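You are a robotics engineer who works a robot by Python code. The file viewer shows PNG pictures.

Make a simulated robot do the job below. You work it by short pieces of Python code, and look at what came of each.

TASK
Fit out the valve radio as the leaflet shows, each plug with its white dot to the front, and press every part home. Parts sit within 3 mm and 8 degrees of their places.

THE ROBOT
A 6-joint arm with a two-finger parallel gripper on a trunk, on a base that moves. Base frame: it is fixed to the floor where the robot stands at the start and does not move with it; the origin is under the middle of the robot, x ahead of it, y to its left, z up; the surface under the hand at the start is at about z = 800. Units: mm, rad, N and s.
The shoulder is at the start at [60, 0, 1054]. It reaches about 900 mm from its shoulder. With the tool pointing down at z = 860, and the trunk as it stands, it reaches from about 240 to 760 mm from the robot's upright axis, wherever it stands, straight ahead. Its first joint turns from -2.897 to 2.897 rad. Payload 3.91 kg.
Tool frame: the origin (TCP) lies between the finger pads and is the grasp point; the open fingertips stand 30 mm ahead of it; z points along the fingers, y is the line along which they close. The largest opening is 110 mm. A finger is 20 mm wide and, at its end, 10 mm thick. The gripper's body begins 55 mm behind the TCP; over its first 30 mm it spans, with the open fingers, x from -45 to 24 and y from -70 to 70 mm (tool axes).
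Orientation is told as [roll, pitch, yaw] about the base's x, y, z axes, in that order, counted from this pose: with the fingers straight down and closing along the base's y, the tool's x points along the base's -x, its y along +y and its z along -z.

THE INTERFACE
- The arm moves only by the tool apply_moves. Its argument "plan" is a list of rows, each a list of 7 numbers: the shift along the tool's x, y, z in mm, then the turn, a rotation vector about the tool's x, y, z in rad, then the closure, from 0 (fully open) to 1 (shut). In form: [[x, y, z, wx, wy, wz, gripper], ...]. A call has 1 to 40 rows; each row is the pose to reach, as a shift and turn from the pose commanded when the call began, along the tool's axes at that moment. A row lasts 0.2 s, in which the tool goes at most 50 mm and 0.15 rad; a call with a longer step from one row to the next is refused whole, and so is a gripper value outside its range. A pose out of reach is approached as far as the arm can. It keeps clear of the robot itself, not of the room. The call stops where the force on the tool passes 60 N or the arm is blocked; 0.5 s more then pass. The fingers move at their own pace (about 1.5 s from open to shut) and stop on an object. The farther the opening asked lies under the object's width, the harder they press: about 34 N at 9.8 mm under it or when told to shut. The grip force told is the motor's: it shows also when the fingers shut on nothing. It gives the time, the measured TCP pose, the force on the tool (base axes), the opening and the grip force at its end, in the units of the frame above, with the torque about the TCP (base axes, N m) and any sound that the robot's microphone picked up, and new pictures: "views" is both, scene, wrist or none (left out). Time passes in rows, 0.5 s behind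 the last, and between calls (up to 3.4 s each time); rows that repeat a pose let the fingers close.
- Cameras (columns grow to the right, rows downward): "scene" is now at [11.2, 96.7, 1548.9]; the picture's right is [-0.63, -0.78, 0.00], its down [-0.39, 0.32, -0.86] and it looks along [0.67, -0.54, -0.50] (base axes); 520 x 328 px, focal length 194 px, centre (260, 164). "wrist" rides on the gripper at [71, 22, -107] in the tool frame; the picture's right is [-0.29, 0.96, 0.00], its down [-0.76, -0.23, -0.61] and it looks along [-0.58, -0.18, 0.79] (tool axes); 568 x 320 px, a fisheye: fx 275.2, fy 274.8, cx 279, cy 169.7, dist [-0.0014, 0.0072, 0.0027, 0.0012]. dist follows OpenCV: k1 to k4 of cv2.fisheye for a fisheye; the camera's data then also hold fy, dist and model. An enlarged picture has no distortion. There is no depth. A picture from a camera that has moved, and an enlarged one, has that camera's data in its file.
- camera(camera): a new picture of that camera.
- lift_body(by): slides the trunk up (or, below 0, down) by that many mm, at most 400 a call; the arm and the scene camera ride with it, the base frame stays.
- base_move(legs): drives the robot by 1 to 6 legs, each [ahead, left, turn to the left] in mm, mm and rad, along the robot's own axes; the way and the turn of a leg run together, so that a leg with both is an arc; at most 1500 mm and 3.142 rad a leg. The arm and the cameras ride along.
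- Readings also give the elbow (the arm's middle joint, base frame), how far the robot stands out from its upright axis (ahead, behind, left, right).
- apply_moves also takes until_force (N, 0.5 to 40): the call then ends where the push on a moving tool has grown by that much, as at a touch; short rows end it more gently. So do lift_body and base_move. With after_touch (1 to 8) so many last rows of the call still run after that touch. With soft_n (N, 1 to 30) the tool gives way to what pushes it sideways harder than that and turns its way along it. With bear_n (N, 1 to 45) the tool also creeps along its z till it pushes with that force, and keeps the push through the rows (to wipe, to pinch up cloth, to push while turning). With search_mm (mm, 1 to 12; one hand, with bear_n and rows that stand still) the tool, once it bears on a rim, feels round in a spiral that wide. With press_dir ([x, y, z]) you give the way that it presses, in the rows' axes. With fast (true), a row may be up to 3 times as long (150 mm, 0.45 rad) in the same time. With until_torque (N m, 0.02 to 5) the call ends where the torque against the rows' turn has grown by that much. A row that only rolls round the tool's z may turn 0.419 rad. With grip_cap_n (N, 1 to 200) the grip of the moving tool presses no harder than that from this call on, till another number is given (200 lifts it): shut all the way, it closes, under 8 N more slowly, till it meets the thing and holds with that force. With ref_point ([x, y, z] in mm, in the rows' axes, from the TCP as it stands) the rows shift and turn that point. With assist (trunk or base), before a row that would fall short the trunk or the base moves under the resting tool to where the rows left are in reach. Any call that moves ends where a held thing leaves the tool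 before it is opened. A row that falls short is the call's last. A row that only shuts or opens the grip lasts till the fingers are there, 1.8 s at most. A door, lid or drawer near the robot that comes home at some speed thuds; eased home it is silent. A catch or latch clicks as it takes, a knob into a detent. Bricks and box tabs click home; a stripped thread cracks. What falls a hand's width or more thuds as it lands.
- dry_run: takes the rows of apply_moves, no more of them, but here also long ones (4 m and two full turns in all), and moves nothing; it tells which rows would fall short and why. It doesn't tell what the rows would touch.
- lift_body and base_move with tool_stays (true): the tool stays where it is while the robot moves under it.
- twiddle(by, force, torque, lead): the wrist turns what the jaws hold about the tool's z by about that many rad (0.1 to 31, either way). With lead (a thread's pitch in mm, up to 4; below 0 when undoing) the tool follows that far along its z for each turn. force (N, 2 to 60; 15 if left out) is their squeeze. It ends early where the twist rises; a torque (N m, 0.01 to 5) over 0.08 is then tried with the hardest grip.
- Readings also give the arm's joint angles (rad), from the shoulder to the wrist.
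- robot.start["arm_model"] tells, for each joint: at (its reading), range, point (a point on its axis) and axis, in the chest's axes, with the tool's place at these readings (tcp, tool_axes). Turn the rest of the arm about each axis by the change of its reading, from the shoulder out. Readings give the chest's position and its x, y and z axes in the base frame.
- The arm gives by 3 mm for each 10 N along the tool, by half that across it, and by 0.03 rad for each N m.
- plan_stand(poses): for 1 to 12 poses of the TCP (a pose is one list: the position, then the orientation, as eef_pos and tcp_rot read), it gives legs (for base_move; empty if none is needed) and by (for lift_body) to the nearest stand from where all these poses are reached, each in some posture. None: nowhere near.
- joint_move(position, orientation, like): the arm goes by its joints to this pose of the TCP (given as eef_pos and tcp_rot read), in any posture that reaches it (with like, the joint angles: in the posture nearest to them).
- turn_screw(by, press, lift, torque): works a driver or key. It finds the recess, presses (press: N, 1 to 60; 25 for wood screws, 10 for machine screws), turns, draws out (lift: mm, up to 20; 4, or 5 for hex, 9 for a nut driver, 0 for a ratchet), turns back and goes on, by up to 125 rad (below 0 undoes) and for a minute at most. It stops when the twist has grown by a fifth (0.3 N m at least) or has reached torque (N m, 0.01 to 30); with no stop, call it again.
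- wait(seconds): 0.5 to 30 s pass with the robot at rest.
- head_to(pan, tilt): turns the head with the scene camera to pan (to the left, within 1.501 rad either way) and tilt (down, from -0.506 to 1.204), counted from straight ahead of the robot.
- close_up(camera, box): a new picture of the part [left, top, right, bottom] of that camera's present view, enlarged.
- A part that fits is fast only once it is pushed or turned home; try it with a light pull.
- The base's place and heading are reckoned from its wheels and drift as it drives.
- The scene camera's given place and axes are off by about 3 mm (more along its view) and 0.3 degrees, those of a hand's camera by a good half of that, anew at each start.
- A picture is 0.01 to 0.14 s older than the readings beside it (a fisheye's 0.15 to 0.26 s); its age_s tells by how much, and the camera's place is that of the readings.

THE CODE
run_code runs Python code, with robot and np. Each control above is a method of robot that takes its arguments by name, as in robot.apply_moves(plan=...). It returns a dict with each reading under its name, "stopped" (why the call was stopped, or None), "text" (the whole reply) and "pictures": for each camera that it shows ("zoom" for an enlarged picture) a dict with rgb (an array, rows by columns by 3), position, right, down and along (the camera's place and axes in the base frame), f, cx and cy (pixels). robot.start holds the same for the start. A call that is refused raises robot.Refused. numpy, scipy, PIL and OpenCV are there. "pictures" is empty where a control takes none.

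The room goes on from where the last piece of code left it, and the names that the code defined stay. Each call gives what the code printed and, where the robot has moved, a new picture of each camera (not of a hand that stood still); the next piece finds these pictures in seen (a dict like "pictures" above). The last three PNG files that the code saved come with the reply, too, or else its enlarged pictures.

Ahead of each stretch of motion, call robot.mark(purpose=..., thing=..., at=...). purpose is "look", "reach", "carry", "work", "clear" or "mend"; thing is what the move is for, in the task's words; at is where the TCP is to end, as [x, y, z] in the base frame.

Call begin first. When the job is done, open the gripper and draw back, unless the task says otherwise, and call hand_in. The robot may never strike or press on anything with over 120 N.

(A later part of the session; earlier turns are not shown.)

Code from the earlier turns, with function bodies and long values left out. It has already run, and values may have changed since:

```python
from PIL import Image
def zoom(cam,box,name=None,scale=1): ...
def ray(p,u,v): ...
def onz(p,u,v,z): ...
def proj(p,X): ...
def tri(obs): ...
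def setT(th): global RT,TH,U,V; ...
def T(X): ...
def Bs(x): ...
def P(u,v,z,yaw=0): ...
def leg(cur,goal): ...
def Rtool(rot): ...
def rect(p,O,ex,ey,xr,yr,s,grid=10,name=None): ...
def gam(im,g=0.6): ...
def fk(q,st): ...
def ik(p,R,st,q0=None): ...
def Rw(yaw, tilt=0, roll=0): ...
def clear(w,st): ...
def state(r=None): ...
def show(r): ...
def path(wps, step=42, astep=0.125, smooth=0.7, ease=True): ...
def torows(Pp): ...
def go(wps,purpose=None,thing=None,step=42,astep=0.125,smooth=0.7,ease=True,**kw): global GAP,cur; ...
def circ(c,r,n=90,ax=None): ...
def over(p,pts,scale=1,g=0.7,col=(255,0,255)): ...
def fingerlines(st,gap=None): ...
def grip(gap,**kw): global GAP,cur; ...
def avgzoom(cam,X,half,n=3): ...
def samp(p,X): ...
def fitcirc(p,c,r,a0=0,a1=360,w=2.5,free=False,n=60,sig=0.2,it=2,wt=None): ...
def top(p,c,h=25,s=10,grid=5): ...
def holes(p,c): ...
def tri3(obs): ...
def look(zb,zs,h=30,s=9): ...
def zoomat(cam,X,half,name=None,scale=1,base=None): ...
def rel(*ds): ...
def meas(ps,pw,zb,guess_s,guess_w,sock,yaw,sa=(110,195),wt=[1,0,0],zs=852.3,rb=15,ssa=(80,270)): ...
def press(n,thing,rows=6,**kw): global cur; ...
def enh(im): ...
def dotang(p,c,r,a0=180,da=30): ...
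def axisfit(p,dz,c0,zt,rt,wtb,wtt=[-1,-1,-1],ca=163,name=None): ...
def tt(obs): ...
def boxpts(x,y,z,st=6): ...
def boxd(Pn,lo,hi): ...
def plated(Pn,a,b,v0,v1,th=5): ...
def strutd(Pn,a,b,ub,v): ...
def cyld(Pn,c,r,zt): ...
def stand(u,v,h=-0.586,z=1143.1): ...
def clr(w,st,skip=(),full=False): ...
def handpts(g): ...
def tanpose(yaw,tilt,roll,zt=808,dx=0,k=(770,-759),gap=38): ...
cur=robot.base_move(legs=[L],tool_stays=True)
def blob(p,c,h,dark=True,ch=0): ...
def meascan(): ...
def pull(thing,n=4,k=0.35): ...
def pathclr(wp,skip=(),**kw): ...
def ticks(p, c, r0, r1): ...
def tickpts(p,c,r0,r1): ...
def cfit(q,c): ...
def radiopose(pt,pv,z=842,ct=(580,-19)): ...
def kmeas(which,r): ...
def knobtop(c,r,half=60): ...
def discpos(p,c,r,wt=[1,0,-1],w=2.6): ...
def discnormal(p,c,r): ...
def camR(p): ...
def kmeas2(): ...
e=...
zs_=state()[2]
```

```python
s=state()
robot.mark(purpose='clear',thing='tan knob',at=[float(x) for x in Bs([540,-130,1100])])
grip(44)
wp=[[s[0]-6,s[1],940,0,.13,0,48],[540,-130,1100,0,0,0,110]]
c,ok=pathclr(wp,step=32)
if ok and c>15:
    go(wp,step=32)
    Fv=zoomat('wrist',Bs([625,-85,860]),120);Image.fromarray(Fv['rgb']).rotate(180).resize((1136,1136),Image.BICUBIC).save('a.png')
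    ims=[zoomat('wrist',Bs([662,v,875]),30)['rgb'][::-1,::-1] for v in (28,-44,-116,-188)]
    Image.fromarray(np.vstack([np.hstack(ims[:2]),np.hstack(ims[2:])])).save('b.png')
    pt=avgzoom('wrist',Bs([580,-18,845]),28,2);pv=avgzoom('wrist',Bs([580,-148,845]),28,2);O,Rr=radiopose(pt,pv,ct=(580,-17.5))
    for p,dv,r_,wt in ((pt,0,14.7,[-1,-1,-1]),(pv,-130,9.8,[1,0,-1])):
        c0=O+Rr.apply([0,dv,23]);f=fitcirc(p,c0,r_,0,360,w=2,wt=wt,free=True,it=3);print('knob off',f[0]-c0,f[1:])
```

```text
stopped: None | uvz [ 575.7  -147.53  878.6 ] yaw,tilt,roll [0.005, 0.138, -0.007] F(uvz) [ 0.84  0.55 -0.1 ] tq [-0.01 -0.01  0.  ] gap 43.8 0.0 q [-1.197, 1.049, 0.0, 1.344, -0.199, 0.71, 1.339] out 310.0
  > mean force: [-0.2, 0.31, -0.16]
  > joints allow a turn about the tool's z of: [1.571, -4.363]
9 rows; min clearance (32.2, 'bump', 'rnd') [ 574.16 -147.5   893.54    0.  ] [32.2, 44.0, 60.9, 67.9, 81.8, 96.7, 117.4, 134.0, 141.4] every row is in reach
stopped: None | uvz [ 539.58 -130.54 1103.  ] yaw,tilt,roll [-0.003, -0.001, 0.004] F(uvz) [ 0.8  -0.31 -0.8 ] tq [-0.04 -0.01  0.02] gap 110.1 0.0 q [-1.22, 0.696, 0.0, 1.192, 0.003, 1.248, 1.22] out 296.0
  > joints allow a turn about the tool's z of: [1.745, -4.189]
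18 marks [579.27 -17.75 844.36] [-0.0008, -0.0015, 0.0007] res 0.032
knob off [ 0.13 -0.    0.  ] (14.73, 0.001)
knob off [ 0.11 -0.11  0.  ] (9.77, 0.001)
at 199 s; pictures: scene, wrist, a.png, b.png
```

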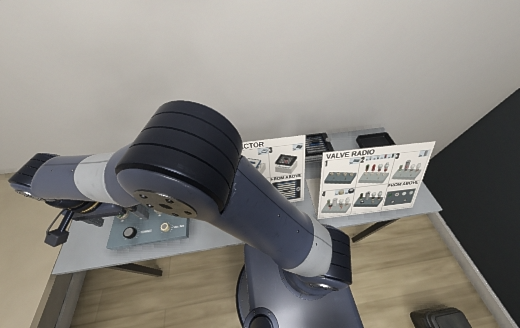

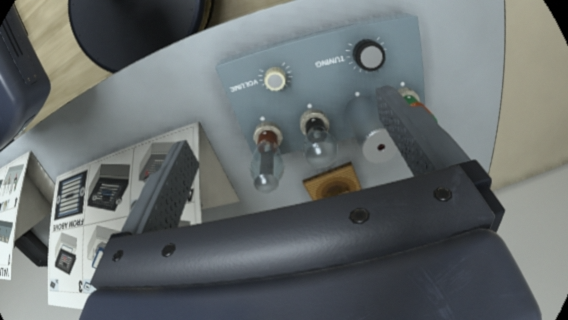

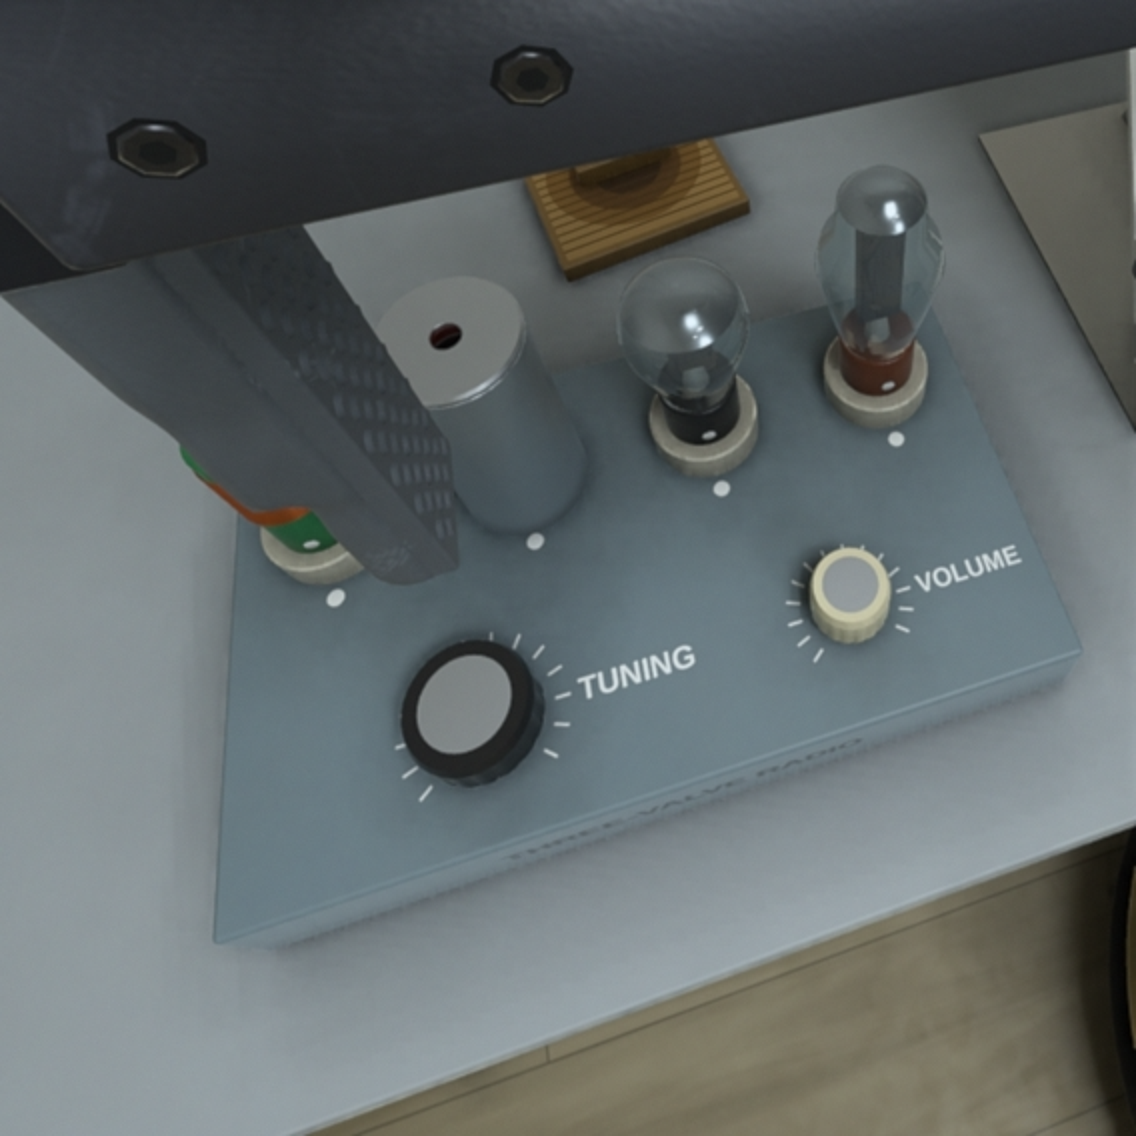

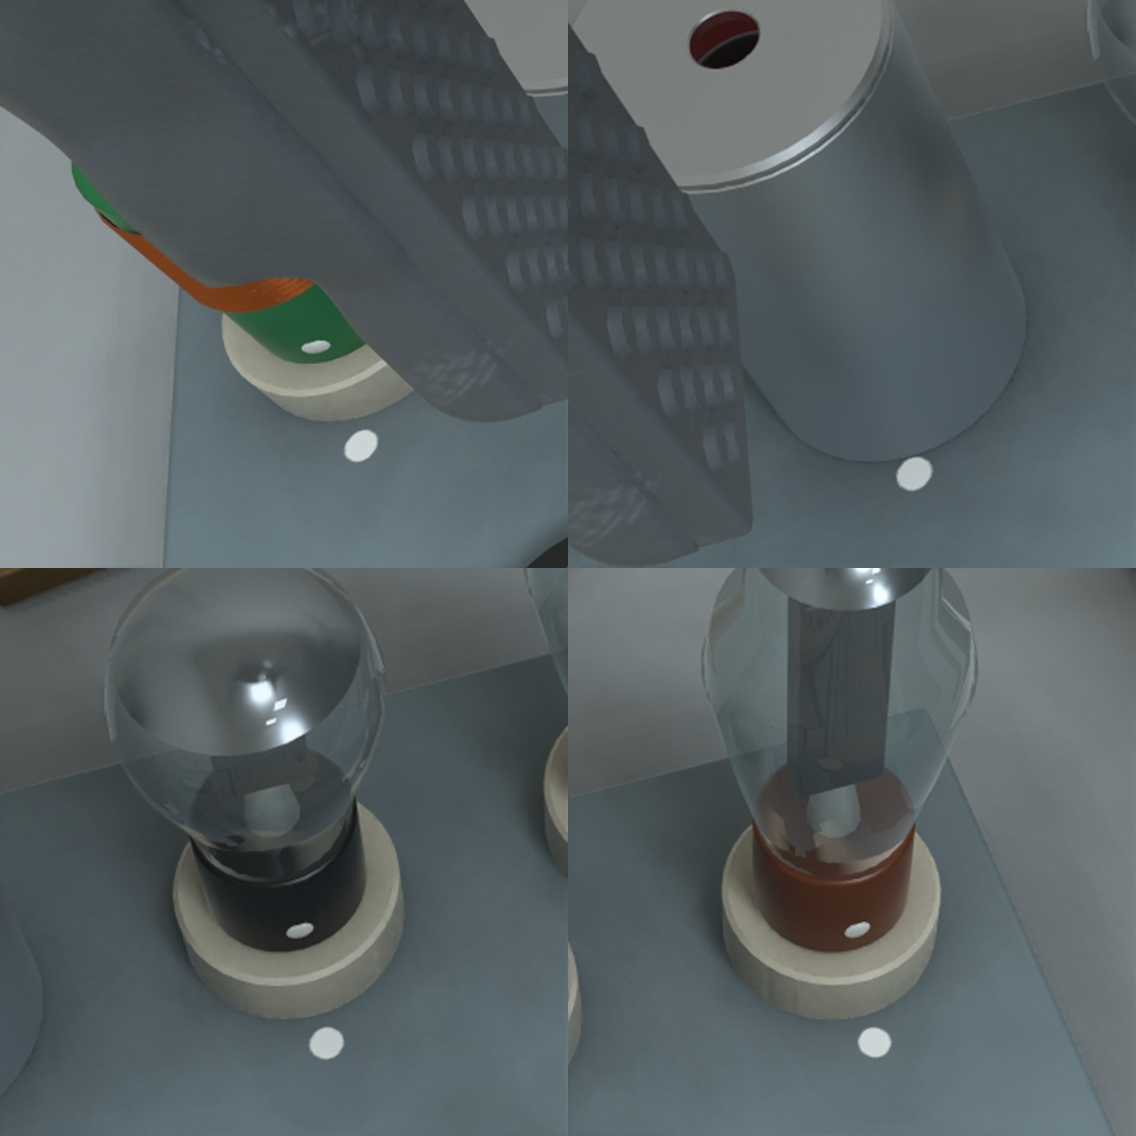

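Request:
hand_in()

```text
Handed in.
```

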